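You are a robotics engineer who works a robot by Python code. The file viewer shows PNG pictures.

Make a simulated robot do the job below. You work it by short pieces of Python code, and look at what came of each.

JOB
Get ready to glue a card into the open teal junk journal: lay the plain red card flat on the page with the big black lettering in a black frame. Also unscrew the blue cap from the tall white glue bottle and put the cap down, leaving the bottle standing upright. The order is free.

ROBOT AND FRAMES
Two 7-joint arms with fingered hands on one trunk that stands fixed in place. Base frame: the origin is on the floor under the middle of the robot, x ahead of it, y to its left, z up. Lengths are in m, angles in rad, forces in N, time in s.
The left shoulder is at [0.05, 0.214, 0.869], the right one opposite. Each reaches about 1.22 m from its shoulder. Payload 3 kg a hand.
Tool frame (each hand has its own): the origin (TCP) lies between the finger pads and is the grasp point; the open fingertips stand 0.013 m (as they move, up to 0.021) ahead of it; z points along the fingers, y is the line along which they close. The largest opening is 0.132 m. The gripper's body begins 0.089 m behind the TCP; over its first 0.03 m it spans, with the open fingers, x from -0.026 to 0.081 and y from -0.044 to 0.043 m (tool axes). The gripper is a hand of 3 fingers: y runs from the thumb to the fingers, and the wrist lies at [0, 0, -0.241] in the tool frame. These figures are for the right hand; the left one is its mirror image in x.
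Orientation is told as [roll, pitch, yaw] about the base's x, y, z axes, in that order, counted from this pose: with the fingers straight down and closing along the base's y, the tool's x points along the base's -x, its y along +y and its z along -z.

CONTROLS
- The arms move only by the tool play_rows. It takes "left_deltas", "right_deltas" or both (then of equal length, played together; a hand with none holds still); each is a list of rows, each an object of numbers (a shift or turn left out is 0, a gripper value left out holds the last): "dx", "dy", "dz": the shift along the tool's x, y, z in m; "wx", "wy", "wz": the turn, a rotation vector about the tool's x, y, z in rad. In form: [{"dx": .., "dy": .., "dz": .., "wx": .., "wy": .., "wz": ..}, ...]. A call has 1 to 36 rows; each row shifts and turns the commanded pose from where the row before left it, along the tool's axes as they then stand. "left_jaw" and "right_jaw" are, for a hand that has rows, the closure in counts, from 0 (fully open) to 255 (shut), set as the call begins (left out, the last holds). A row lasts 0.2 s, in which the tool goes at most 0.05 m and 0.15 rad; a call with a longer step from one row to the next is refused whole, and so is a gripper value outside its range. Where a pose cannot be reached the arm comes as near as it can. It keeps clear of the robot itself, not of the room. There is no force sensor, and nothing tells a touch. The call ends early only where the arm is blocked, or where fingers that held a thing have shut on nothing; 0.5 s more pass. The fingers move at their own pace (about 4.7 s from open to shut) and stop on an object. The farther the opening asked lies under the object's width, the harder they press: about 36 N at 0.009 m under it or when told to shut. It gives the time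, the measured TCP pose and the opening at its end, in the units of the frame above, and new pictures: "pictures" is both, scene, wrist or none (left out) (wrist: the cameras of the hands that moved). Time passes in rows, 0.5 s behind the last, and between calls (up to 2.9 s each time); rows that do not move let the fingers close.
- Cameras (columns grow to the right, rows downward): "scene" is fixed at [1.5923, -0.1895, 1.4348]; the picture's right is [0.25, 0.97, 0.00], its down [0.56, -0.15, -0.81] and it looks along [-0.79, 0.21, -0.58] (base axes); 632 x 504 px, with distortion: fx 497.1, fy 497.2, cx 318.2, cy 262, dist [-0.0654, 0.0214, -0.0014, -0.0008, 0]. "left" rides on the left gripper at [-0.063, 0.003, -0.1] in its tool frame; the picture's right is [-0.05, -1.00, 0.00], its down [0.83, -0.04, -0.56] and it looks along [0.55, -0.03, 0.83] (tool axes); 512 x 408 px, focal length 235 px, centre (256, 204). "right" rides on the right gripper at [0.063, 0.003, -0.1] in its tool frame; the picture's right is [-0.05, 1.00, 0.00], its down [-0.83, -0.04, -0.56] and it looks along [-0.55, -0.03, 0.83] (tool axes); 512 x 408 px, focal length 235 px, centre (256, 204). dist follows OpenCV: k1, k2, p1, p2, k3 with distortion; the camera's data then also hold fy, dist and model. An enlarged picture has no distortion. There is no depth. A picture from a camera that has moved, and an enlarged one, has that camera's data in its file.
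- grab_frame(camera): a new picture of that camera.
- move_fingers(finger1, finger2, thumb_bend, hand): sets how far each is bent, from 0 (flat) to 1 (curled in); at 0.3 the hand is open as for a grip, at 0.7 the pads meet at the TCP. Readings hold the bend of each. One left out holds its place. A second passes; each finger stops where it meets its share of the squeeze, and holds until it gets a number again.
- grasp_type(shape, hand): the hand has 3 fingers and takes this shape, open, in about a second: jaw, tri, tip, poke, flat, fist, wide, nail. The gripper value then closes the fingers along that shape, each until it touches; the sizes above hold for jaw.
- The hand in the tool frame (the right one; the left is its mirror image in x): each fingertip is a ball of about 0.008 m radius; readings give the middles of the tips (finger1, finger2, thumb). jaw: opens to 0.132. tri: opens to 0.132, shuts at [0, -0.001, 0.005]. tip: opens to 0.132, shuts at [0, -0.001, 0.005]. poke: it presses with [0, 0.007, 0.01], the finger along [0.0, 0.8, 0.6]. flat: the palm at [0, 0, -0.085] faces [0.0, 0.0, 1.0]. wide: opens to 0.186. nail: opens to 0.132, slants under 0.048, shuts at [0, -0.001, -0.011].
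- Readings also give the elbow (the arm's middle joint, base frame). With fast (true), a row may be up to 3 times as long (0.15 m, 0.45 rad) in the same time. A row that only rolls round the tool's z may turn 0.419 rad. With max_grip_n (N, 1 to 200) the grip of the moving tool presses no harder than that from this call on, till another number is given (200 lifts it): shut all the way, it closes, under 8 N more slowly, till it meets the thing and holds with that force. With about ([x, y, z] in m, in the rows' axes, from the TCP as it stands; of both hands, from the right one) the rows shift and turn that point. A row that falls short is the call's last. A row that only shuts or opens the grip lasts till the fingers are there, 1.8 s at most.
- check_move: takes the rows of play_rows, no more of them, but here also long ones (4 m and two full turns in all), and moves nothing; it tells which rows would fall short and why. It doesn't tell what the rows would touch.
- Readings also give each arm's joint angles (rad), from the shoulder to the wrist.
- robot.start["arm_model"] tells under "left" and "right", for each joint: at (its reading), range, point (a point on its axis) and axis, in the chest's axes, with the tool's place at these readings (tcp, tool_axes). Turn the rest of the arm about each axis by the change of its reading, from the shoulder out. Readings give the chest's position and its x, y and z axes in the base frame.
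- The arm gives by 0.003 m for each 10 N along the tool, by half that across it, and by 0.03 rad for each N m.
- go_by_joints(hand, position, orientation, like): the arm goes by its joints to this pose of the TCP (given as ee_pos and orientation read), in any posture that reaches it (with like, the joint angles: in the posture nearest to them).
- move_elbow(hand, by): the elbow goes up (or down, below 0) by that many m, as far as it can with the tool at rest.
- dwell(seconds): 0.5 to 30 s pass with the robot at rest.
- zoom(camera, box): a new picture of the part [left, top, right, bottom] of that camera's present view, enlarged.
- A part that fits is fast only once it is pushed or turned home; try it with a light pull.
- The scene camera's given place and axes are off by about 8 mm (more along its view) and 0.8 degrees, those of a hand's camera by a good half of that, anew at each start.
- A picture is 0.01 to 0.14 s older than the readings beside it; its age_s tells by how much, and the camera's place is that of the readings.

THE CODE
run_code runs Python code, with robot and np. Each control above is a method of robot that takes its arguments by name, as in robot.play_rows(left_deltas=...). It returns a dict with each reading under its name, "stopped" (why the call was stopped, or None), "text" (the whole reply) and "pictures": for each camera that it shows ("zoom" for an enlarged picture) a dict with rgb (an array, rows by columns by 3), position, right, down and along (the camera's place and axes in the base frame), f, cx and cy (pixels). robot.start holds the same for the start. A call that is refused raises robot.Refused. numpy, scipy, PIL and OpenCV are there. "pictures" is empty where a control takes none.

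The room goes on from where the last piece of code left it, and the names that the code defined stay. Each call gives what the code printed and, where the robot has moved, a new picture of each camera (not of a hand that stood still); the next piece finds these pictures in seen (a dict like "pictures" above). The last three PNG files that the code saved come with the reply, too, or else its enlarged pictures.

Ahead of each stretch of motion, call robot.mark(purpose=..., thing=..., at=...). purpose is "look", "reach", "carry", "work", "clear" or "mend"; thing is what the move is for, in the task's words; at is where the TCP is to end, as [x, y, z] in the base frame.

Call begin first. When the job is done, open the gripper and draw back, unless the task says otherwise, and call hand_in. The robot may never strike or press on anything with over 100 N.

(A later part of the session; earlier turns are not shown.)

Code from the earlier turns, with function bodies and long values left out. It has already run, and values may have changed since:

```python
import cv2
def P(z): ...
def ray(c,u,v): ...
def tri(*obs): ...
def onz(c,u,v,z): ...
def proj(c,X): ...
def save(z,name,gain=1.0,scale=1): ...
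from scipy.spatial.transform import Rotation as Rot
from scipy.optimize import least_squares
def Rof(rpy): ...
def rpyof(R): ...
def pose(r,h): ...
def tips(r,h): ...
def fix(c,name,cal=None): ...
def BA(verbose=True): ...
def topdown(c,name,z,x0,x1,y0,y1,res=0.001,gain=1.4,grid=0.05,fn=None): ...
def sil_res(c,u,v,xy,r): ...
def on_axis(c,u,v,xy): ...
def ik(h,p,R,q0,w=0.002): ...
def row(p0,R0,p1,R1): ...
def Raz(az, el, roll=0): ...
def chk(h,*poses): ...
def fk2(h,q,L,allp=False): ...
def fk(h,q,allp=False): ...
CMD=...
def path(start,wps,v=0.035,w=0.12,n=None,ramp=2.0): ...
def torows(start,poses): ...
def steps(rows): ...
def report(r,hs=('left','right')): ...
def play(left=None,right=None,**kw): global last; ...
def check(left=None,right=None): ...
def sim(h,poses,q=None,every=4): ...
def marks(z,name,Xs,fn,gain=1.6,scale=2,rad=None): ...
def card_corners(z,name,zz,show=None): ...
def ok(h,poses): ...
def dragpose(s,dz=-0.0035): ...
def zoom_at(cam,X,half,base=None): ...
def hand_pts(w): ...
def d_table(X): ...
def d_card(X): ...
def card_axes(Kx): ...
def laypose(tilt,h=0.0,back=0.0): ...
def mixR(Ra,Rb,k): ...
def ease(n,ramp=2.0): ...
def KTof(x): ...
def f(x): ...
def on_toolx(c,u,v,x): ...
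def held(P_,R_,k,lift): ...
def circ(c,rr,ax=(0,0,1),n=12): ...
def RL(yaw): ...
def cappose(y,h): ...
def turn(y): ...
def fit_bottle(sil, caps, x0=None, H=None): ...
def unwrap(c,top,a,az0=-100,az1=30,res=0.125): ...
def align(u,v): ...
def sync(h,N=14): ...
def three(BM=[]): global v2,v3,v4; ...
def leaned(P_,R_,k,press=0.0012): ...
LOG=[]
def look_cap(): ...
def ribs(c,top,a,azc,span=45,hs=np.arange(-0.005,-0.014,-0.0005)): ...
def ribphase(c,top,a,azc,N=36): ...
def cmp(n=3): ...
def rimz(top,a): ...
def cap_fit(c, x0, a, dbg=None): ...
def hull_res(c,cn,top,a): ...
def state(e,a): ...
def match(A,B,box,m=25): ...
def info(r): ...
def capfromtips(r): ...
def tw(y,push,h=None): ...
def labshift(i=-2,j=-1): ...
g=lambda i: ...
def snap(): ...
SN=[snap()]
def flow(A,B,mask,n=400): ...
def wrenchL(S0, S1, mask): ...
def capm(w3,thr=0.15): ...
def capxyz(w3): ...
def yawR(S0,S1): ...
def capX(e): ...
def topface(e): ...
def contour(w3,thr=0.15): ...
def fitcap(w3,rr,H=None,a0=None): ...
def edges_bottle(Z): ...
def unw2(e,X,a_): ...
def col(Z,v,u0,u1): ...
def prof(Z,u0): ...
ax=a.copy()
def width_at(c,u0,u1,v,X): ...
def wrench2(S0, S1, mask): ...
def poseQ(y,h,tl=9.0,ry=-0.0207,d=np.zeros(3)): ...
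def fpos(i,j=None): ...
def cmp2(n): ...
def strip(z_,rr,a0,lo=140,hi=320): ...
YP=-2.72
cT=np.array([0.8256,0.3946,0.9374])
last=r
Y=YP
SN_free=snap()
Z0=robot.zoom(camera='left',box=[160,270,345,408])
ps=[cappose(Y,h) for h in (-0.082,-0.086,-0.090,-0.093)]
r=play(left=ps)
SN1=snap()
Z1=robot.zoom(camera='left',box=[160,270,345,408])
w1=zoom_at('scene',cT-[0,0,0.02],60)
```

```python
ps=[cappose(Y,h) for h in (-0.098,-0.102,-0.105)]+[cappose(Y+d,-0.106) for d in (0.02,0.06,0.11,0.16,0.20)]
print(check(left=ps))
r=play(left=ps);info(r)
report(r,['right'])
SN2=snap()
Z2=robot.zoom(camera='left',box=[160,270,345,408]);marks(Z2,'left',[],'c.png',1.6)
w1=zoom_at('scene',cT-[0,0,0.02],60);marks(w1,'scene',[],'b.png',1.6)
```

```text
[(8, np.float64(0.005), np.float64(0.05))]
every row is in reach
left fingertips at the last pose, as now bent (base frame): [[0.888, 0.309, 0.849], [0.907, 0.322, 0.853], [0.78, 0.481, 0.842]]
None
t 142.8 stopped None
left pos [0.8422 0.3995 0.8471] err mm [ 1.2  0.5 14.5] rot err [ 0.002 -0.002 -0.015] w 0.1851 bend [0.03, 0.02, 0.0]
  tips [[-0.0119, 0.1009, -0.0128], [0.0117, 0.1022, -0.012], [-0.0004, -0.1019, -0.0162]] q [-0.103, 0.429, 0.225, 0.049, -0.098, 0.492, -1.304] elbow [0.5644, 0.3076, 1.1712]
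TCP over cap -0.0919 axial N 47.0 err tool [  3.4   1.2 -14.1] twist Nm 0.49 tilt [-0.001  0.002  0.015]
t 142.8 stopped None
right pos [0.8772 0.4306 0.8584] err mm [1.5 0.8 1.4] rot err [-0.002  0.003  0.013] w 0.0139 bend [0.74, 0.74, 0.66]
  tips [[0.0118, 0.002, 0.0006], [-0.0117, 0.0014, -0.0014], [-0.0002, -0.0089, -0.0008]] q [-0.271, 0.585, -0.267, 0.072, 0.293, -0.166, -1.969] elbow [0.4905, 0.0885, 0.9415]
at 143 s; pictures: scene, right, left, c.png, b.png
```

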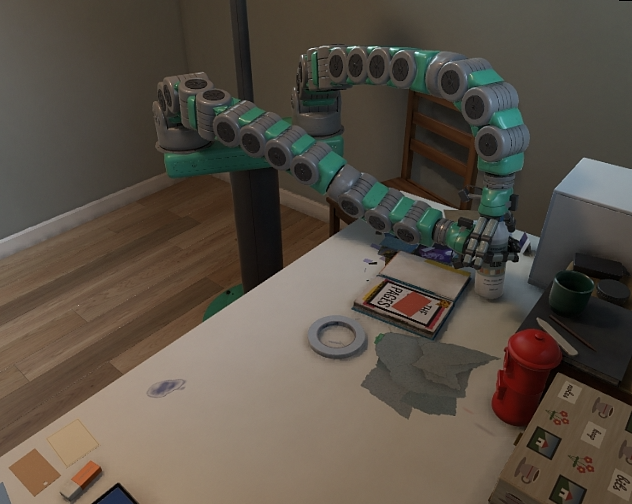

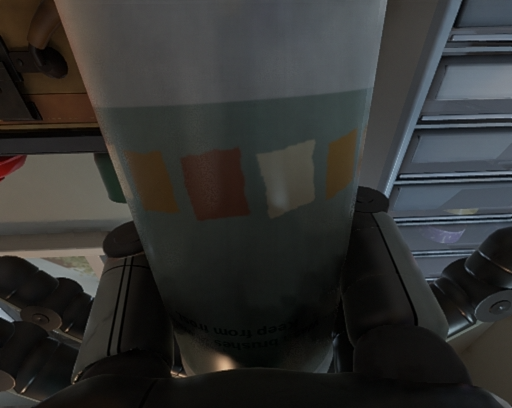

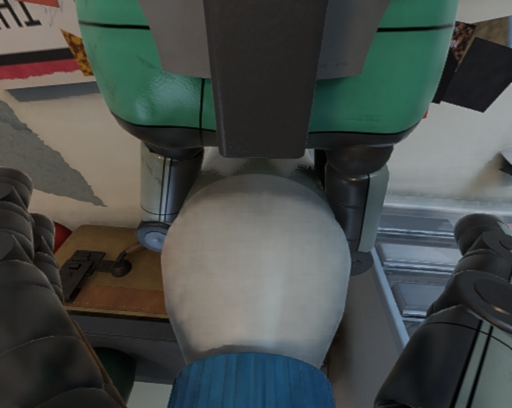

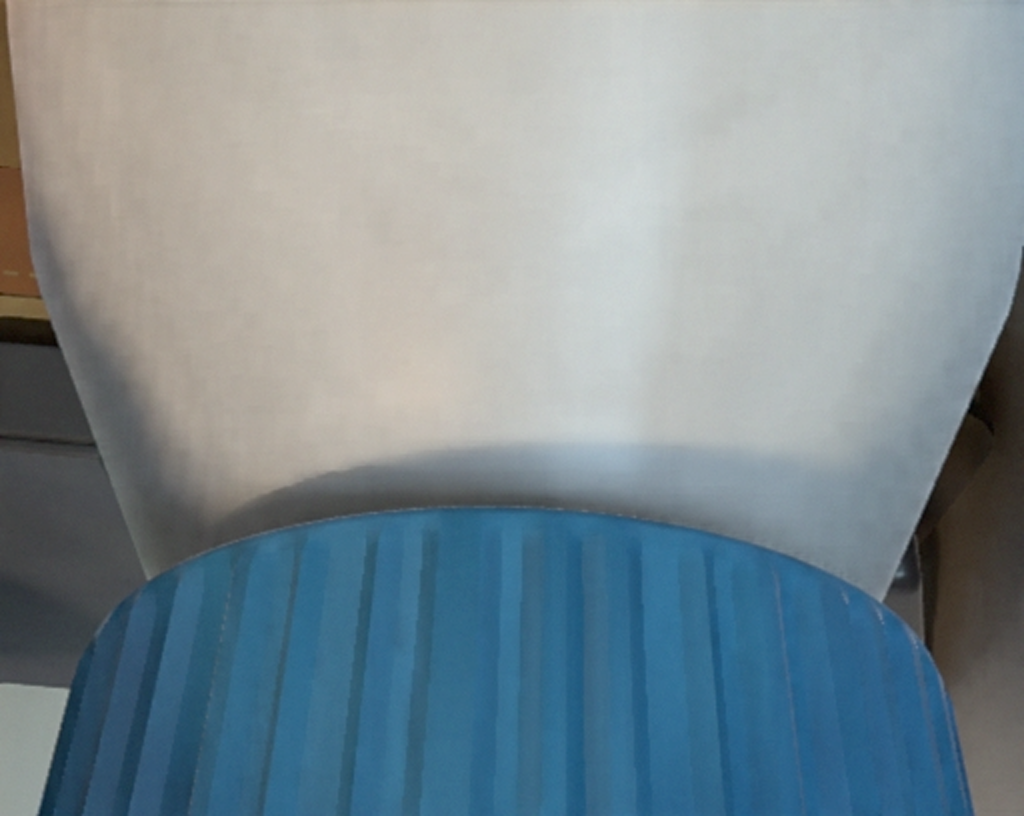

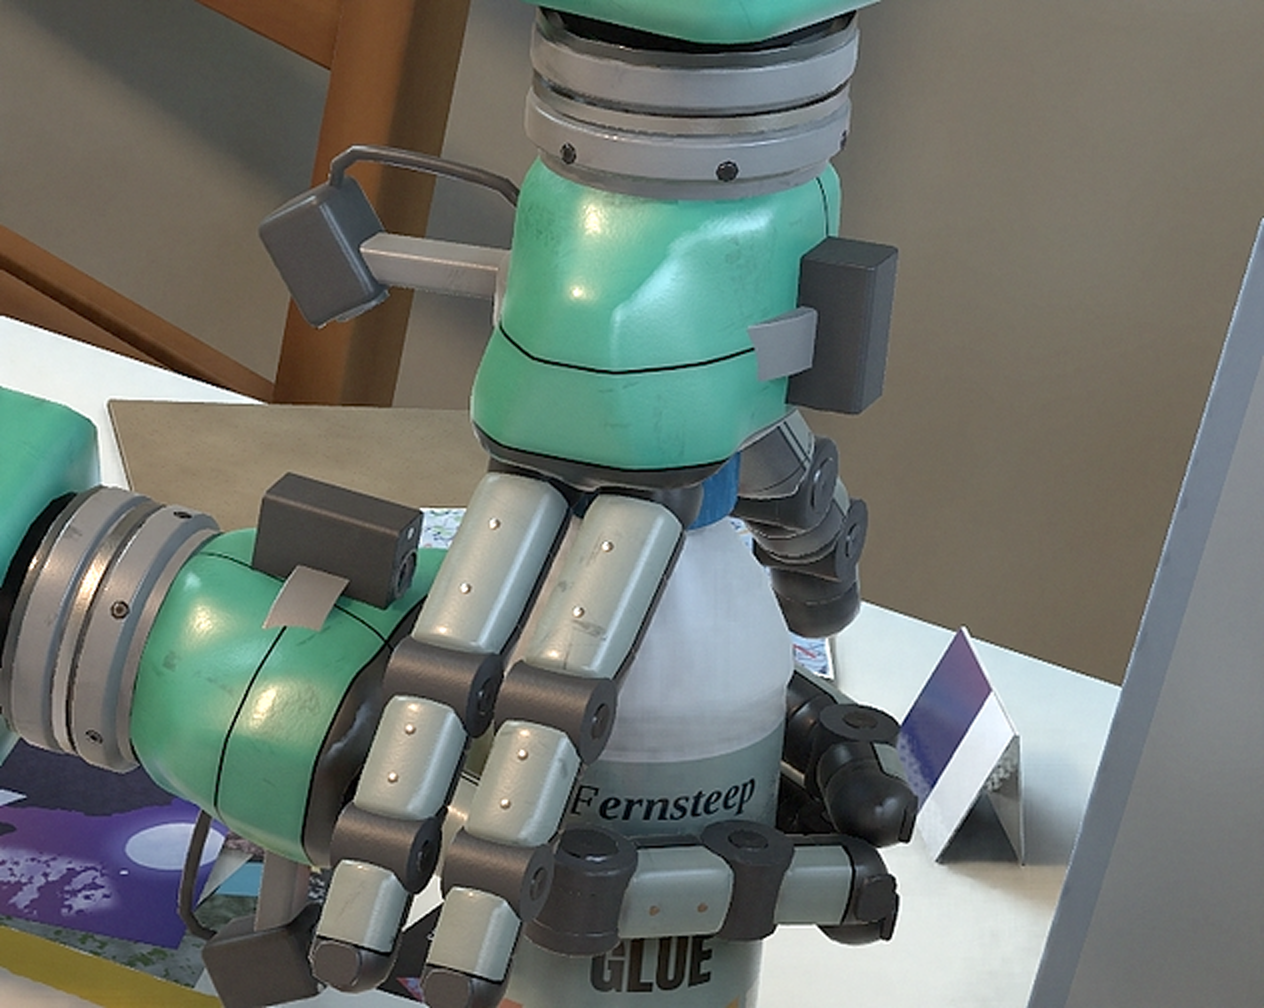

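```python
def cp(y,h,dx=0,dy=0):
    p,R=cappose(y,h);return (p+RL(YP+0.2)@np.array([dx,dy,0]),R)
ps=[cp(Y+d,h,dx,dx*0.3) for d,h,dx in ((0.215,-0.1085,0.0005),(0.24,-0.1105,0.001),(0.27,-0.112,0.0015),(0.31,-0.113,0.002),(0.36,-0.113,0.002),(0.40,-0.113,0.002))]
print(check(left=ps))
r=play(left=ps);info(r)
report(r,['right'])
SN3=snap()
Z3=robot.zoom(camera='left',box=[160,270,345,408]);marks(Z3,'left',[],'c.png',1.6)
w1=zoom_at('scene',cT-[0,0,0.02],60);marks(w1,'scene',[],'b.png',1.6)
```

```text
[(6, np.float64(0.0025), np.float64(0.05))]
every row is in reach
left fingertips at the last pose, as now bent (base frame): [[0.907, 0.321, 0.845], [0.924, 0.338, 0.849], [0.767, 0.469, 0.832]]
None
t 143.9 stopped stopped in row 3 (left hand): the arm was blocked; the commanded pose is now the measured one
left pos [0.8424 0.3981 0.8482] err mm [-1.4 -1.5 22.2] rot err [ 0.026 -0.005 -0.181] w 0.1851 bend [0.03, 0.02, 0.0]
  tips [[-0.0119, 0.1009, -0.0128], [0.0117, 0.1022, -0.012], [-0.0004, -0.1019, -0.0162]] q [-0.106, 0.428, 0.227, 0.049, -0.096, 0.49, -1.274] elbow [0.5617, 0.3073, 1.1705]
time_s: 143.9
left_ee_pos: [0.8424, 0.3981, 0.8482]
left_orientation: [0.077, 0.148, -2.497]
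left_gripper_width: 0.1851
left_shape: wide
left_bend: [0.03, 0.02, 0.0]
left_fingertips: [[-0.0119, 0.1009, -0.0128], [0.0117, 0.1022, -0.012], [-0.0004, -0.1019, -0.0162]]
left_joint angles: [-0.106, 0.428, 0.227, 0.049, -0.096, 0.49, -1.274]
left_elbow: [0.5617, 0.3073, 1.1705]
right_ee_pos: [0.8777, 0.4309, 0.8585]
right_orientation: [-2.168, -1.522, 2.828]
right_gripper_width: 0.0139
right_shape: jaw
right_bend: [0.74, 0.74, 0.66]
right_fingertips: [[0.0118, 0.002, 0.0006], [-0.0117, 0.0014, -0.0014], [-0.0002, -0.0089, -0.0008]]
right_joint angles: [-0.262, 0.586, -0.271, 0.066, 0.283, -0.162, -1.963]
right_elbow: [0.4935, 0.0859, 0.939]
left joints allow a turn about the tool's z of: [1.92, -4.189]
chest position: [-0.0002, -0.0007, 0.9543]
chest axes: [[1.0, -0.0001, 0.0], [0.0001, 1.0, 0.0], [0.0, 0.0, 1.0]]
stopped in row 3 (left hand): the arm was blocked; the commanded pose is now the measured one
TCP over cap -0.0908 axial N 74.0 err tool [  1.3   2.1 -22.2] twist Nm 6.08 tilt [-0.009  0.006  0.182]
t 143.9 stopped stopped in row 3 (left hand): the arm was blocked; the commanded pose is now the measured one
right pos [0.8777 0.4309 0.8585] err mm [2.  1.1 1.5] rot err [-0.     0.005  0.016] w 0.0139 bend [0.74, 0.74, 0.66]
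  tips [[0.0118, 0.002, 0.0006], [-0.0117, 0.0014, -0.0014], [-0.0002, -0.0089, -0.0008]] q [-0.262, 0.586, -0.271, 0.066, 0.283, -0.162, -1.963] elbow [0.4935, 0.0859, 0.939]
at 144 s; pictures: scene, c.png, b.png
```

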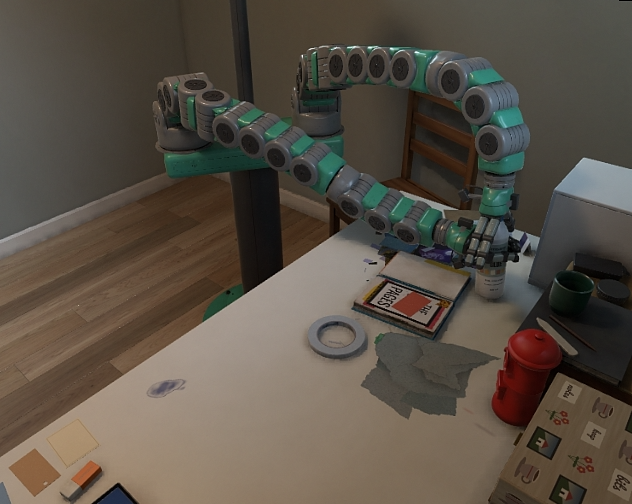

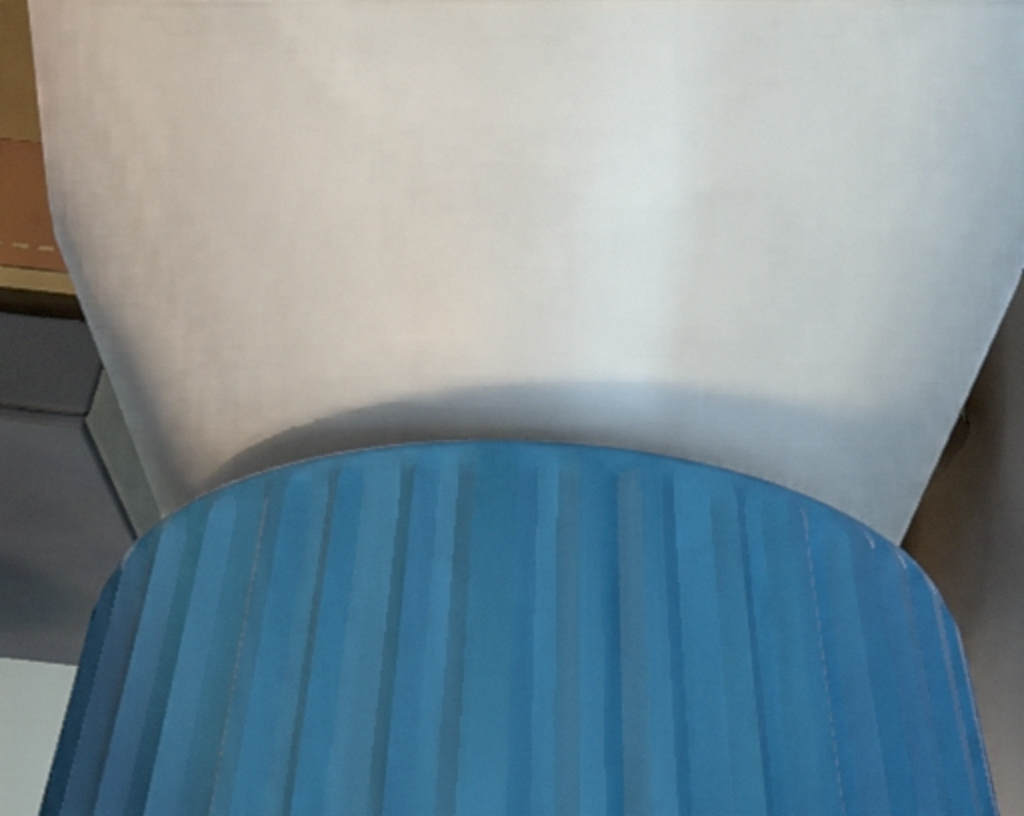

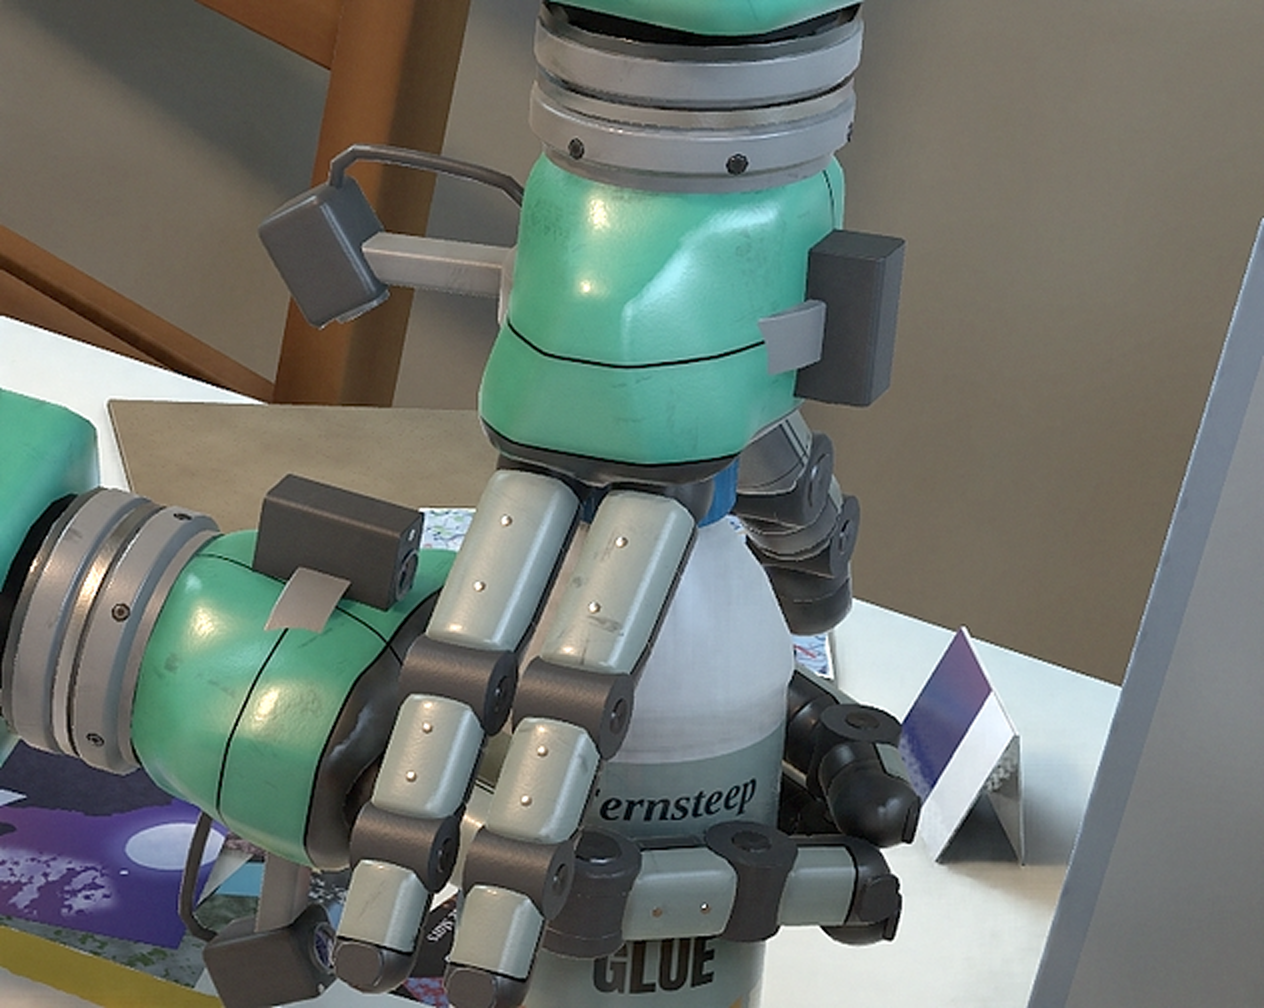

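```python
oldR=CMD['right']
CMD.update({h:sync(h,10) for h in ('left','right')})
info(last);report(last,['right'])
for e in LOG:
    r=e[0];p,R=pose(r,'right');w=Rot.from_matrix(R@oldR[1].T).as_rotvec()
    pl,Rl=pose(r,'left')
    print(round(r['time_s'],1),'right err',((p-oldR[0])*1000).round(1),w.round(3),'left yaw',r['left_orientation'][2],'h',round((pl-cT)@ax*1000,1),'w',r['left_gripper_width'],r['right_joint angles'])
for S in (SN_free,SN1,SN2,SN3):
    r=S['r'];p,R=pose(r,'right');w=Rot.from_matrix(R@oldR[1].T).as_rotvec()
    print(round(r['time_s'],1),'right err',((p-oldR[0])*1000).round(1),w.round(3),r['right_joint angles'])
print(type(SN), len(SN))
```

```text
left shift [-0.0003 -0.0004  0.0214  0.0276 -0.0053 -0.1786] rms 0.00022568592899226817 tips 0.0008360989504152986
right shift [ 0.0022  0.0008  0.0005 -0.0009  0.0046  0.0113] rms 0.0002431824428317229 tips 0.0006239245444792133
TCP over cap -0.0908 axial N 3.0 err tool [-1.4  0.3 -1.1] twist Nm 0.06 tilt [-0.001 -0.001  0.002]
t 143.9 stopped stopped in row 3 (left hand): the arm was blocked; the commanded pose is now the measured one
right pos [0.8777 0.4309 0.8585] err mm [-0.3  0.3  1. ] rot err [0.001 0.001 0.004] w 0.0139 bend [0.74, 0.74, 0.66]
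  tips [[0.0118, 0.002, 0.0006], [-0.0117, 0.0014, -0.0014], [-0.0002, -0.0089, -0.0008]] q [-0.262, 0.586, -0.271, 0.066, 0.283, -0.162, -1.963] elbow [0.4935, 0.0859, 0.939]
73.1 right err [-4.7 -5.7 -2.3] [-0.07   0.052 -0.009] left yaw 2.176 h -3.5 w 0.0259 [-0.307, 0.539, -0.255, 0.12, 0.382, -0.169, -1.991]
74.7 right err [-4.9 -4.6 -2.4] [-0.071  0.049  0.003] left yaw 2.302 h -2.3 w 0.0255 [-0.295, 0.543, -0.26, 0.117, 0.368, -0.166, -1.988]
75.4 right err [-5.4 -4.3 -2.4] [-0.072  0.048  0.004] left yaw 2.434 h -2.0 w 0.0255 [-0.284, 0.545, -0.265, 0.115, 0.358, -0.164, -1.984]
75.9 right err [-6.7 -3.8 -2.1] [-0.075  0.045  0.005] left yaw 2.578 h -3.3 w 0.0245 [-0.284, 0.545, -0.265, 0.115, 0.356, -0.164, -1.986]
76.4 right err [-6.7 -3.8 -2.1] [-0.077  0.044  0.003] left yaw 2.578 h -3.4 w 0.0245 [-0.288, 0.543, -0.264, 0.115, 0.358, -0.166, -1.988]
82.7 right err [-0.1  0.7  1.3] [ 0.002  0.002 -0.001] left yaw 2.178 h 14.7 w 0.0166 [-0.279, 0.581, -0.265, 0.077, 0.316, -0.173, -1.979]
84.8 right err [-0.   1.   1.8] [-0.001  0.002 -0.   ] left yaw 2.181 h 12.6 w 0.0241 [-0.278, 0.578, -0.267, 0.08, 0.318, -0.175, -1.979]
86.1 right err [ 0.8 -0.9  1.3] [0.001 0.003 0.001] left yaw 2.178 h 8.6 w 0.0254 [-0.279, 0.581, -0.264, 0.075, 0.316, -0.173, -1.979]
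87.0 right err [-1.4  0.9  2.2] [-0.003 -0.003  0.009] left yaw 2.455 h 7.4 w 0.0267 [-0.274, 0.581, -0.269, 0.077, 0.305, -0.173, -1.979]
88.4 right err [-0.7 -0.2  0.4] [-0.    -0.    -0.001] left yaw 2.182 h 19.5 w 0.018 [-0.278, 0.578, -0.267, 0.08, 0.316, -0.176, -1.977]
90.2 right err [ 3.2 -0.3  1.3] [ 0.005  0.002 -0.002] left yaw 2.18 h 13.1 w 0.0179 [-0.284, 0.583, -0.26, 0.072, 0.316, -0.169, -1.979]
92.0 right err [-0.2  0.7 -0.6] [0.    0.008 0.002] left yaw 2.18 h -0.2 w 0.0397 [-0.283, 0.578, -0.262, 0.079, 0.318, -0.173, -1.976]
93.8 right err [ 0.1 -0.8  1.4] [-0.004  0.004 -0.   ] left yaw 2.18 h 2.3 w 0.0273 [-0.281, 0.576, -0.264, 0.082, 0.316, -0.175, -1.976]
94.8 right err [-1.3  0.8  1.6] [-0.004 -0.001  0.01 ] left yaw 2.46 h 2.3 w 0.0265 [-0.264, 0.579, -0.272, 0.079, 0.295, -0.173, -1.969]
95.5 right err [-0.2 -0.8  2.2] [ 0.003 -0.001  0.015] left yaw 2.544 h 2.4 w 0.0253 [-0.25, 0.583, -0.279, 0.075, 0.284, -0.171, -1.962]
96.5 right err [ 0.3 -0.5  2.1] [0.004 0.001 0.011] left yaw 2.546 h 1.3 w 0.0252 [-0.257, 0.583, -0.276, 0.073, 0.288, -0.171, -1.963]
100.1 right err [ 0.4 -0.2  1.3] [-0.006  0.002  0.003] left yaw 2.552 h 2.0 w 0.0256 [-0.284, 0.578, -0.262, 0.08, 0.314, -0.173, -1.977]
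101.0 right err [1.3 0.9 1.7] [-0.005  0.013  0.014] left yaw -2.869 h 2.2 w 0.0235 [-0.269, 0.581, -0.267, 0.072, 0.298, -0.162, -1.969]
102.5 right err [-0.8 -1.6  1.3] [-0.011  0.008 -0.002] left yaw -2.866 h 3.2 w 0.0392 [-0.283, 0.574, -0.262, 0.084, 0.318, -0.173, -1.976]
103.9 right err [-0.8 -1.6  1.3] [-0.011  0.009  0.   ] left yaw -2.859 h 16.9 w 0.0342 [-0.284, 0.574, -0.262, 0.084, 0.318, -0.173, -1.977]
105.6 right err [ 1.2 -0.3  0.7] [-0.009  0.008 -0.002] left yaw -2.858 h 11.6 w 0.0279 [-0.29, 0.578, -0.258, 0.079, 0.319, -0.169, -1.979]
107.5 right err [ 1.  -0.   1.5] [-0.006  0.009  0.004] left yaw -2.855 h -4.5 w 0.0286 [-0.279, 0.576, -0.264, 0.082, 0.314, -0.173, -1.972]
108.6 right err [0.6 0.2 1.6] [-0.005  0.007  0.004] left yaw -2.854 h 8.4 w 0.027 [-0.279, 0.576, -0.265, 0.082, 0.314, -0.173, -1.972]
109.7 right err [0.7 0.5 1.6] [-0.007  0.007 -0.001] left yaw -2.854 h 8.8 w 0.0264 [-0.283, 0.576, -0.262, 0.082, 0.316, -0.173, -1.974]
110.6 right err [ 1.5 -1.1  0. ] [-0.003  0.01   0.001] left yaw -2.855 h 6.8 w 0.0265 [-0.283, 0.578, -0.262, 0.079, 0.314, -0.171, -1.974]
111.5 right err [ 1.5 -1.2  0.1] [-0.002  0.01  -0.001] left yaw -2.855 h -1.5 w 0.0279 [-0.279, 0.578, -0.264, 0.079, 0.312, -0.171, -1.972]
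112.2 right err [ 1.5 -1.3  0.1] [-0.003  0.008  0.002] left yaw -2.855 h -1.7 w 0.0271 [-0.279, 0.578, -0.264, 0.079, 0.312, -0.171, -1.972]
113.7 right err [ 1.6 -1.4  0.1] [-0.002  0.009  0.003] left yaw -2.855 h -2.6 w 0.027 [-0.279, 0.579, -0.264, 0.079, 0.312, -0.171, -1.972]
115.2 right err [ 1.7 -1.6  0.1] [-0.001  0.009  0.003] left yaw -2.855 h -2.8 w 0.027 [-0.278, 0.579, -0.264, 0.077, 0.312, -0.171, -1.97]
116.7 right err [ 1.6 -1.5  0.1] [-0.002  0.009  0.003] left yaw -2.855 h -2.8 w 0.027 [-0.278, 0.579, -0.264, 0.077, 0.312, -0.169, -1.97]
118.6 right err [ 0.7 -0.3  1.2] [-0.006  0.005 -0.001] left yaw -2.858 h 9.8 w 0.0323 [-0.284, 0.576, -0.262, 0.08, 0.316, -0.173, -1.976]
119.7 right err [ 0.5 -0.2  1.2] [-0.007  0.005 -0.001] left yaw -2.858 h 9.8 w 0.0257 [-0.29, 0.576, -0.26, 0.082, 0.319, -0.175, -1.979]
124.6 right err [ 0.8 -0.3  1.3] [-0.006  0.005 -0.   ] left yaw -2.859 h 7.9 w 0.0268 [-0.288, 0.576, -0.26, 0.08, 0.318, -0.173, -1.977]
126.6 right err [ 0.8 -0.3  1.3] [-0.006  0.005  0.001] left yaw -2.859 h 8.1 w 0.0259 [-0.288, 0.576, -0.26, 0.08, 0.318, -0.173, -1.977]
127.5 right err [ 1.  -0.   1.3] [-0.005  0.006  0.004] left yaw -2.697 h 8.2 w 0.027 [-0.283, 0.579, -0.262, 0.079, 0.311, -0.171, -1.976]
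130.5 right err [ 1.  -0.1  1.2] [-0.006  0.005  0.001] left yaw -2.695 h 8.3 w 0.0253 [-0.284, 0.578, -0.26, 0.079, 0.314, -0.171, -1.976]
131.6 right err [ 0.6 -0.5  1.3] [-0.007  0.004 -0.   ] left yaw -2.703 h 12.0 w 0.0259 [-0.288, 0.576, -0.26, 0.082, 0.319, -0.175, -1.977]
132.3 right err [ 0.9 -0.5  1.3] [-0.006  0.006 -0.002] left yaw -2.703 h 12.6 w 0.0236 [-0.288, 0.576, -0.26, 0.082, 0.318, -0.173, -1.977]
134.1 right err [0.5 1.4 1.4] [-0.007  0.004  0.004] left yaw -2.158 h -5.5 w 0.0228 [-0.286, 0.578, -0.26, 0.079, 0.311, -0.171, -1.977]
139.8 right err [ 0.7 -0.1  1.1] [-0.006  0.004 -0.   ] [-0.286, 0.576, -0.26, 0.08, 0.314, -0.175, -1.976]
140.8 right err [ 1.  -0.2  1.1] [-0.005  0.006 -0.   ] [-0.286, 0.578, -0.26, 0.08, 0.314, -0.173, -1.976]
142.8 right err [1.5 0.8 1.4] [-0.002  0.003  0.013] [-0.271, 0.585, -0.267, 0.072, 0.293, -0.166, -1.969]
143.9 right err [2.  1.1 1.5] [-0.     0.005  0.016] [-0.262, 0.586, -0.271, 0.066, 0.283, -0.162, -1.963]
<class 'list'> 25
at 144 s; pictures: scene
```

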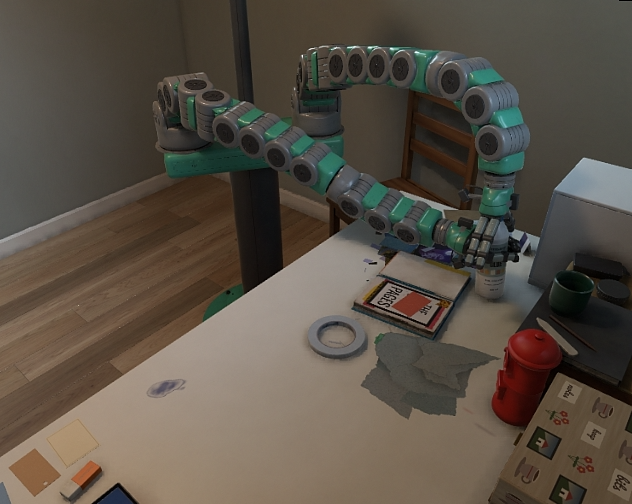

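```python
z=robot.zoom(camera='left',box=[115,90,405,290])
pr,Rr=pose(last,'right')
L=[]
for x,y,rad in ((0,-0.033,0.012),(-0.012,0.034,0.0105)):
    L.append(circ(pr+Rr@np.array([x,y,-0.089]),rad,Rr[:,0],40))
marks(z,'left',[q for l in L for q in l],'c.png',2.0)
w1=zoom_at('scene',cT+[0,-0.01,0.0],32);marks(w1,'scene',[],'b.png',1.6)
```

```text
at 144 s; pictures: c.png, b.png
```

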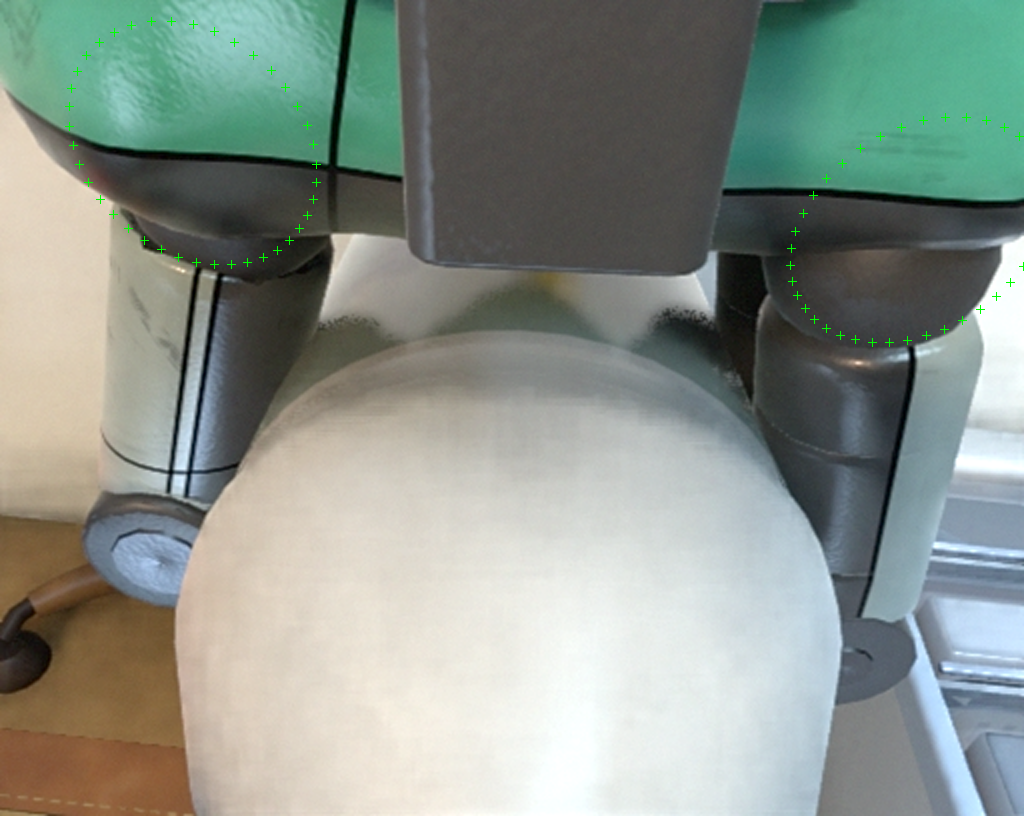

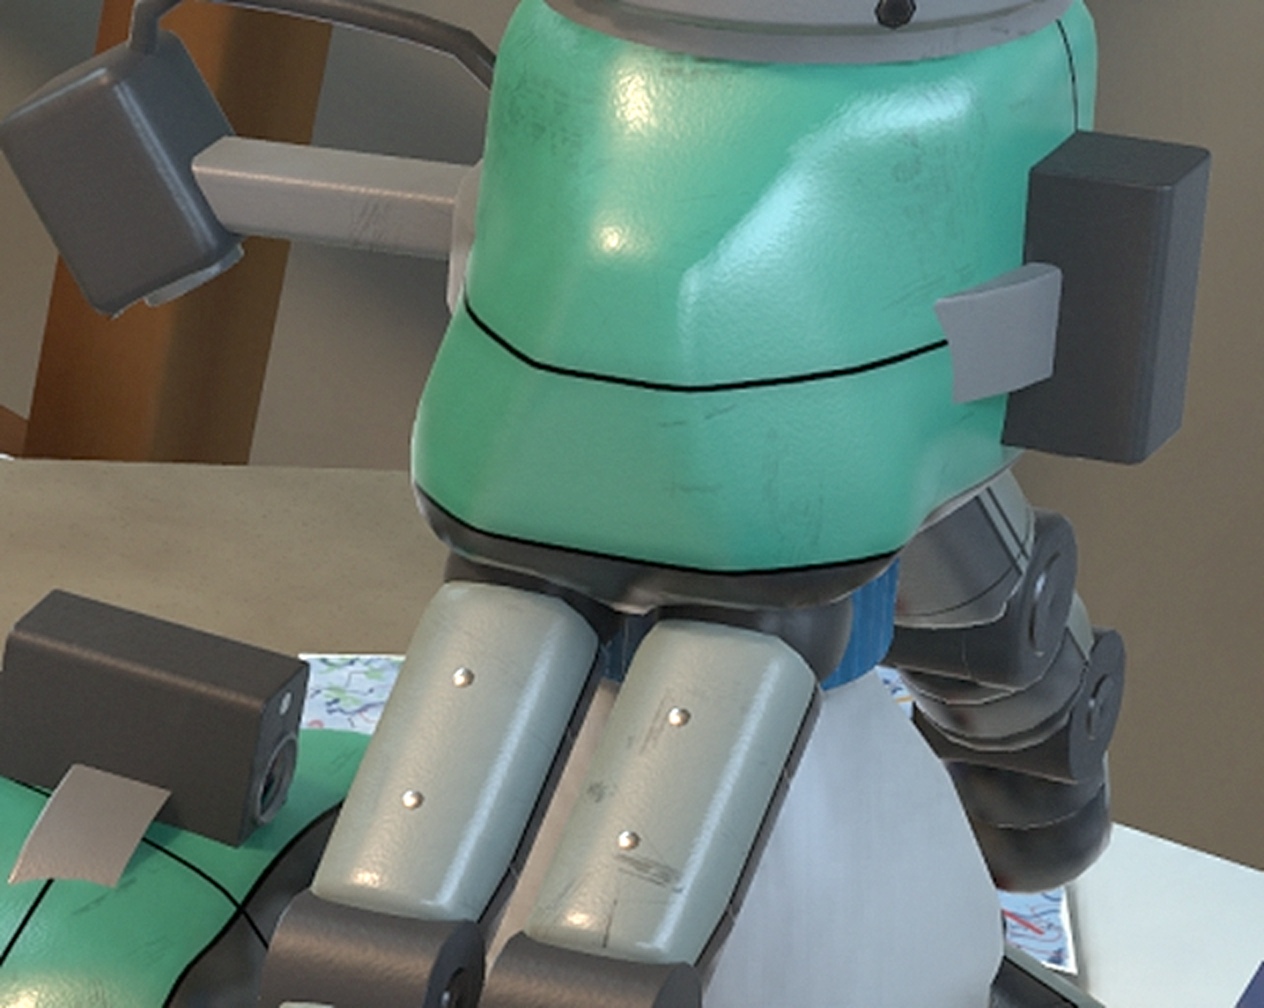

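```python
def capnear(z_,rr,a0):
    c=fix(z_,'left');p,R=pose(rr,'left');cn=contour(z_);H,W=c['rgb'].shape[:2]
    cn=cn[(cn[:,1]<H-6)&(cn[:,0]>6)&(cn[:,0]<W-6)]
    def f(x):
        X=p+R@((x-200)*0.001);h=0.0172;Q=np.array(circ(X-0.0002*a0,0.0160,a0,180)+circ(X-0.0012*a0,0.0168,a0,180)+circ(X-0.002*a0,0.017,a0,180)+circ(X-(h-0.0005)*a0,0.017,a0,180)+circ(X-h*a0,0.0168,a0,180))
        hl=cv2.convexHull(proj(c,Q).T.astype(np.float32));return np.array([cv2.pointPolygonTest(hl,(float(u),float(v)),True) for u,v in cn])
    s=least_squares(f,200+np.array([0,1.5,-90.]),loss='soft_l1',f_scale=1,diff_step=1e-4)
    X=p+R@((s.x-200)*0.001);print(rr['time_s'],'cap top tool mm',(s.x-200).round(1),'world',X.round(4),'res',np.median(np.abs(s.fun)).round(2));return X
for Z,S in ((Z0,SN_free),(Z1,SN1),(Z2,SN2),(Z3,SN3)): capnear(Z,S['r'],ax)
print(cT,ax)
```

```text
139.8 cap top tool mm [  7.8  -2.  -73.9] world [0.8318 0.4004 0.9339] res 24.9
140.8 cap top tool mm [ -0.5  -0.2 -92. ] world [0.8245 0.3954 0.9401] res 0.83
142.8 cap top tool mm [ -0.8  -1.1 -94.7] world [0.8262 0.3971 0.9404] res 1.12
143.9 cap top tool mm [  0.4  -0.9 -93.1] world [0.8269 0.3965 0.94  ] res 1.17
[0.8256 0.3946 0.9374] [-0.1533 -0.0297  0.9877]
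at 144 s; pictures: none, as the robot has not moved
```

```python
aB=np.array([-0.141,-0.024,0.0]);aB[2]=np.sqrt(1-aB@aB)
XC=np.array([0.8269,0.3965,0.9385])
pl,Rl=CMD['left']
print('cap in tool',(Rl.T@(XC-pl)*1000).round(1))
def rot(a,t): return Rot.from_rotvec(np.array(a)/np.linalg.norm(a)*t).as_matrix()
u0=-Rl[:,2];Rflat=rot(np.cross(u0,aB),np.arccos(u0@aB))@Rl
def vp(tw=0.,press=0.,yc=0.007,xc=0.,al=7.,ext=(0,0,0),phi=141):
    eV=Rflat[:,1];eA=rot(aB,-np.radians(phi))@eV
    R=rot(aB,tw)@rot(np.cross(aB,eA),np.radians(al))@Rflat
    return (XC-R@np.array([xc,yc,-0.0905+0.017*np.sin(np.radians(al))])-press*aB+np.array(ext),R)
print('thetaV',np.degrees(np.arctan2(Rflat[1,1],Rflat[0,1])))
tg=vp(-0.10,-0.0005,0.009)
ps=path(CMD['left'],[vp(-0.02,-0.002,0.0005,al=1.5),tg],v=0.003,w=0.05)
print(check(left=ps+[vp(0,0.016,0.009),vp(0.14,0.016,0.009),vp(0.28,0.016,0.009)]))
robot.mark(purpose='work',thing='blue cap',at=list(map(float,tg[0])))
r=play(left=ps);info(r);report(r,['right'])
SN4=snap()
Z4=robot.zoom(camera='left',box=[120,250,345,408]);marks(Z4,'left',[],'c.png',1.6);capnear(Z4,r,aB)
w1=zoom_at('scene',cT-[0,0,0.02],60);marks(w1,'scene',[],'b.png',1.6)
```

```text
cap in tool [ -1.2  -0.8 -92.7]
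thetaV -53.523318142416805
[(10, np.float64(0.0165), np.float64(0.14))]
every row is in reach
left fingertips at the last pose, as now bent (base frame): [[0.913, 0.333, 0.864], [0.928, 0.352, 0.869], [0.763, 0.466, 0.832]]
None
t 145.6 stopped None
left pos [0.8447 0.4014 0.8535] err mm [-0.1 -1.2  1.3] rot err [ 0.003  0.002 -0.002] w 0.1851 bend [0.03, 0.02, 0.0]
  tips [[-0.0119, 0.1009, -0.0128], [0.0117, 0.1022, -0.012], [-0.0004, -0.1019, -0.0162]] q [-0.086, 0.391, 0.241, 0.108, -0.077, 0.421, -1.405] elbow [0.5423, 0.3255, 1.1908]
TCP over cap -0.086 axial N 5.0 err tool [-0.4  1.2 -1.3] twist Nm 0.08 tilt [ 0.003 -0.     0.002]
t 145.6 stopped None
right pos [0.8777 0.4311 0.8583] err mm [-0.3  0.5  0.8] rot err [-0.004 -0.    -0.002] w 0.014 bend [0.74, 0.74, 0.66]
  tips [[0.0118, 0.002, 0.0006], [-0.0117, 0.0014, -0.0014], [-0.0002, -0.0089, -0.0008]] q [-0.279, 0.581, -0.262, 0.073, 0.298, -0.168, -1.97] elbow [0.4891, 0.0887, 0.9458]
145.6 cap top tool mm [  0.2   6.8 -88.4] world [0.826  0.397  0.9401] res 0.54
at 146 s; pictures: scene, right, left, c.png, b.png
```

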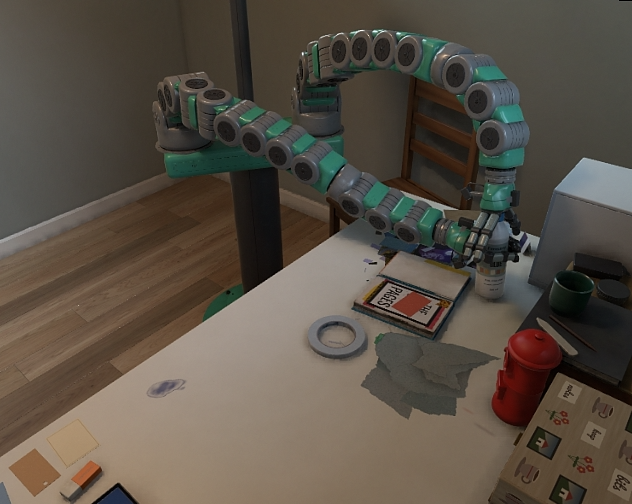

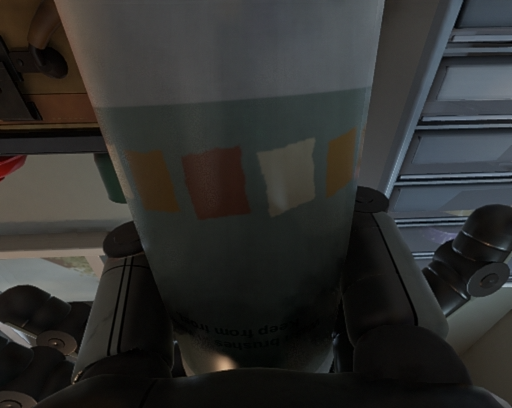

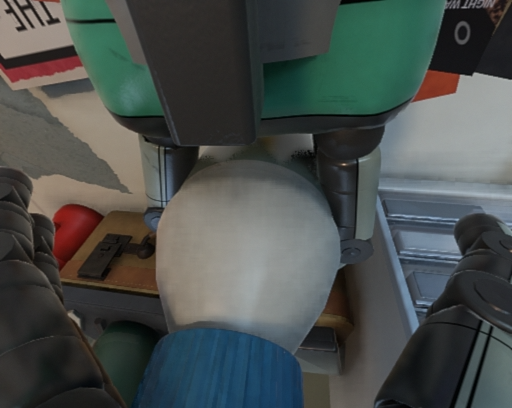

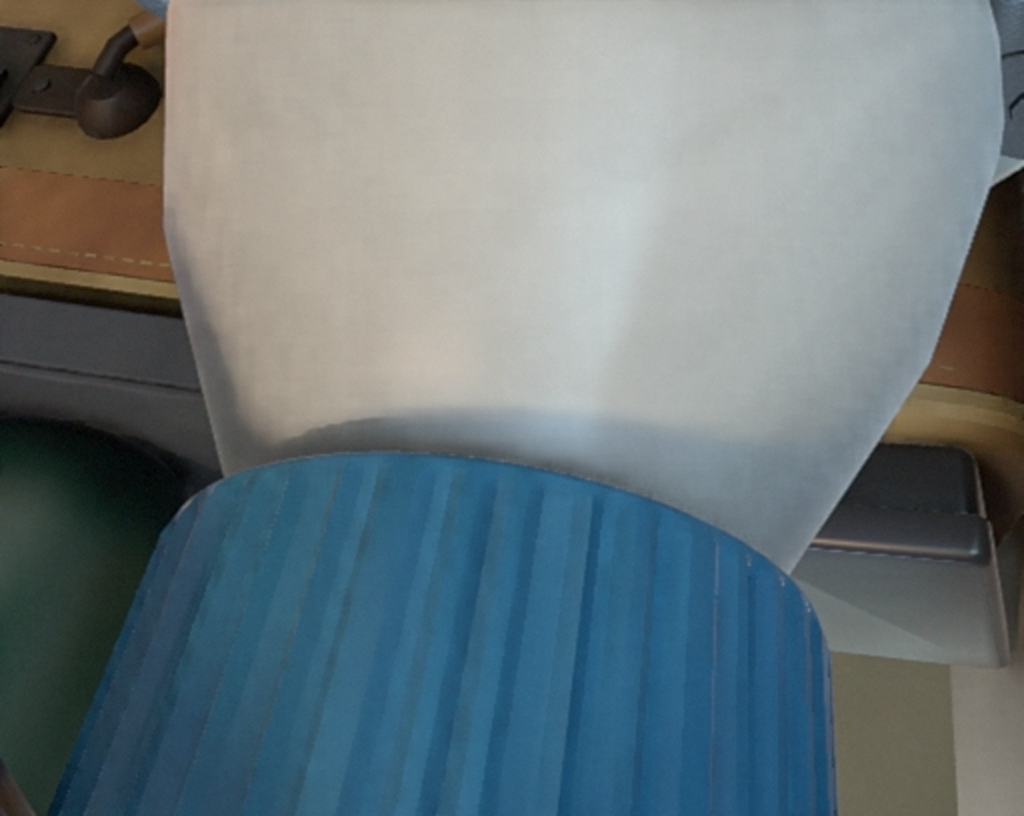

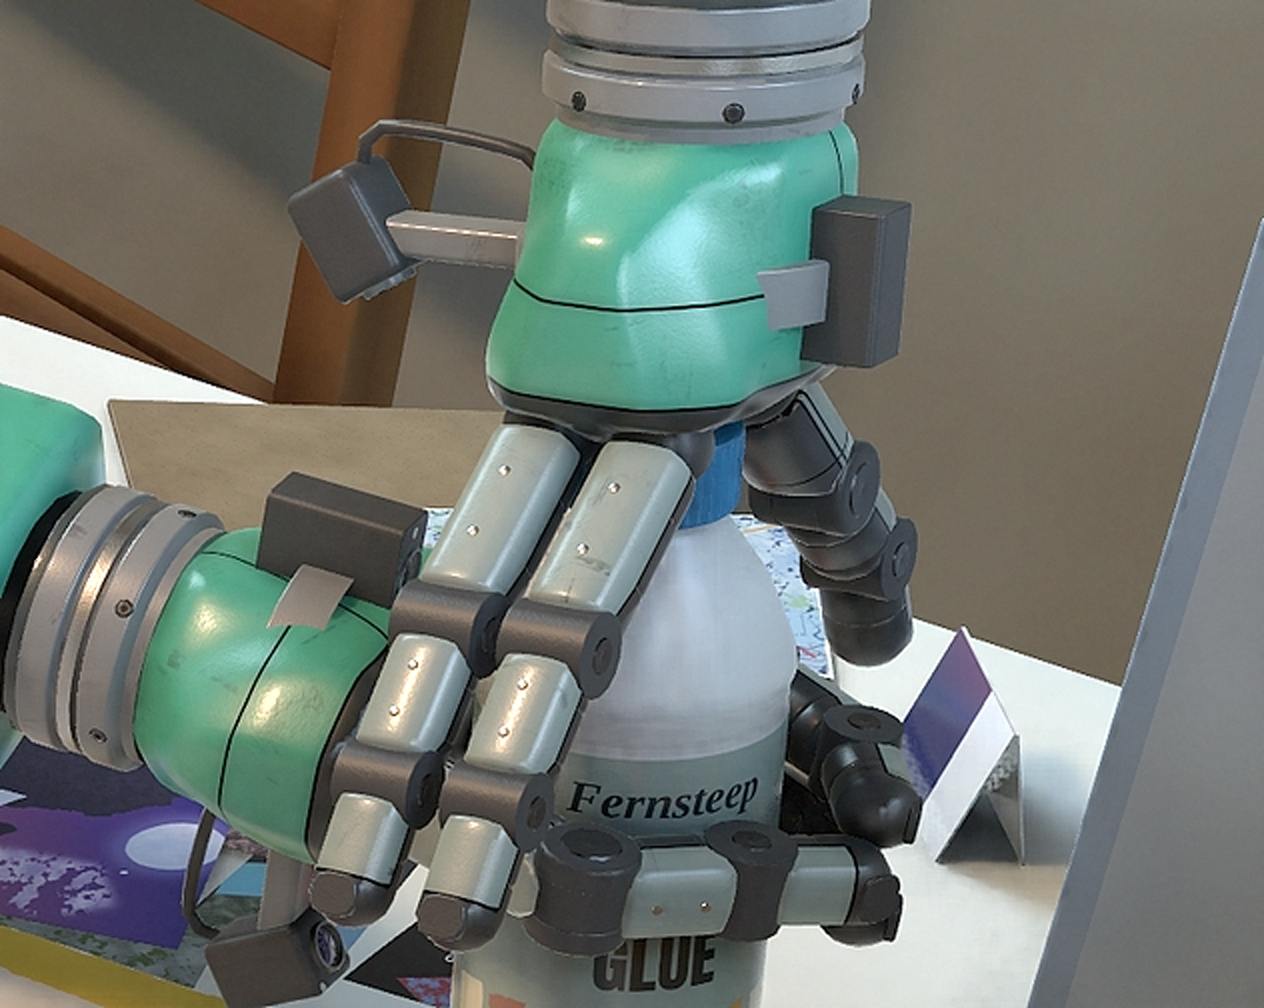

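```python
ps=[vp(t,p_,y) for t,p_,y in ((-0.10,0.003,0.011),(-0.10,0.008,0.0125),(-0.095,0.012,0.013),(-0.08,0.0145,0.013),(-0.05,0.0155,0.013),(-0.01,0.0155,0.013),(0.04,0.0155,0.013),(0.09,0.0155,0.013),(0.13,0.0155,0.013))]
r=play(left=ps);info(r);report(r,['right'])
SN5=snap()
Z5=robot.zoom(camera='left',box=[120,250,345,408]);marks(Z5,'left',[],'c.png',1.6);capnear(Z5,r,aB)
w1=zoom_at('scene',cT-[0,0,0.02],60);marks(w1,'scene',[],'b.png',1.6)
```

```text
t 147.8 stopped None
left pos [0.8442 0.4051 0.8486] err mm [ 0.9 -1.9 13.1] rot err [ 0.006  0.012 -0.014] w 0.1849 bend [0.04, 0.03, 0.0]
  tips [[-0.0119, 0.1009, -0.0128], [0.0117, 0.1022, -0.012], [-0.0004, -0.1019, -0.0162]] q [-0.12, 0.393, 0.258, 0.105, -0.112, 0.419, -1.183] elbow [0.5461, 0.3241, 1.1877]
TCP over cap -0.0909 axial N 43.0 err tool [  1.8   4.1 -12.5] twist Nm 0.49 tilt [ 0.01  -0.007  0.015]
t 147.8 stopped None
right pos [0.8781 0.4323 0.8575] err mm [ 0.1  1.7 -0. ] rot err [-0.006 -0.001  0.004] w 0.0139 bend [0.74, 0.74, 0.66]
  tips [[0.0118, 0.002, 0.0006], [-0.0117, 0.0014, -0.0014], [-0.0002, -0.0089, -0.0008]] q [-0.271, 0.586, -0.265, 0.065, 0.281, -0.161, -1.967] elbow [0.4914, 0.089, 0.941]
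147.8 cap top tool mm [ -0.2   6.4 -92.8] world [0.8253 0.3992 0.9395] res 0.54
at 148 s; pictures: scene, left, c.png, b.png
```

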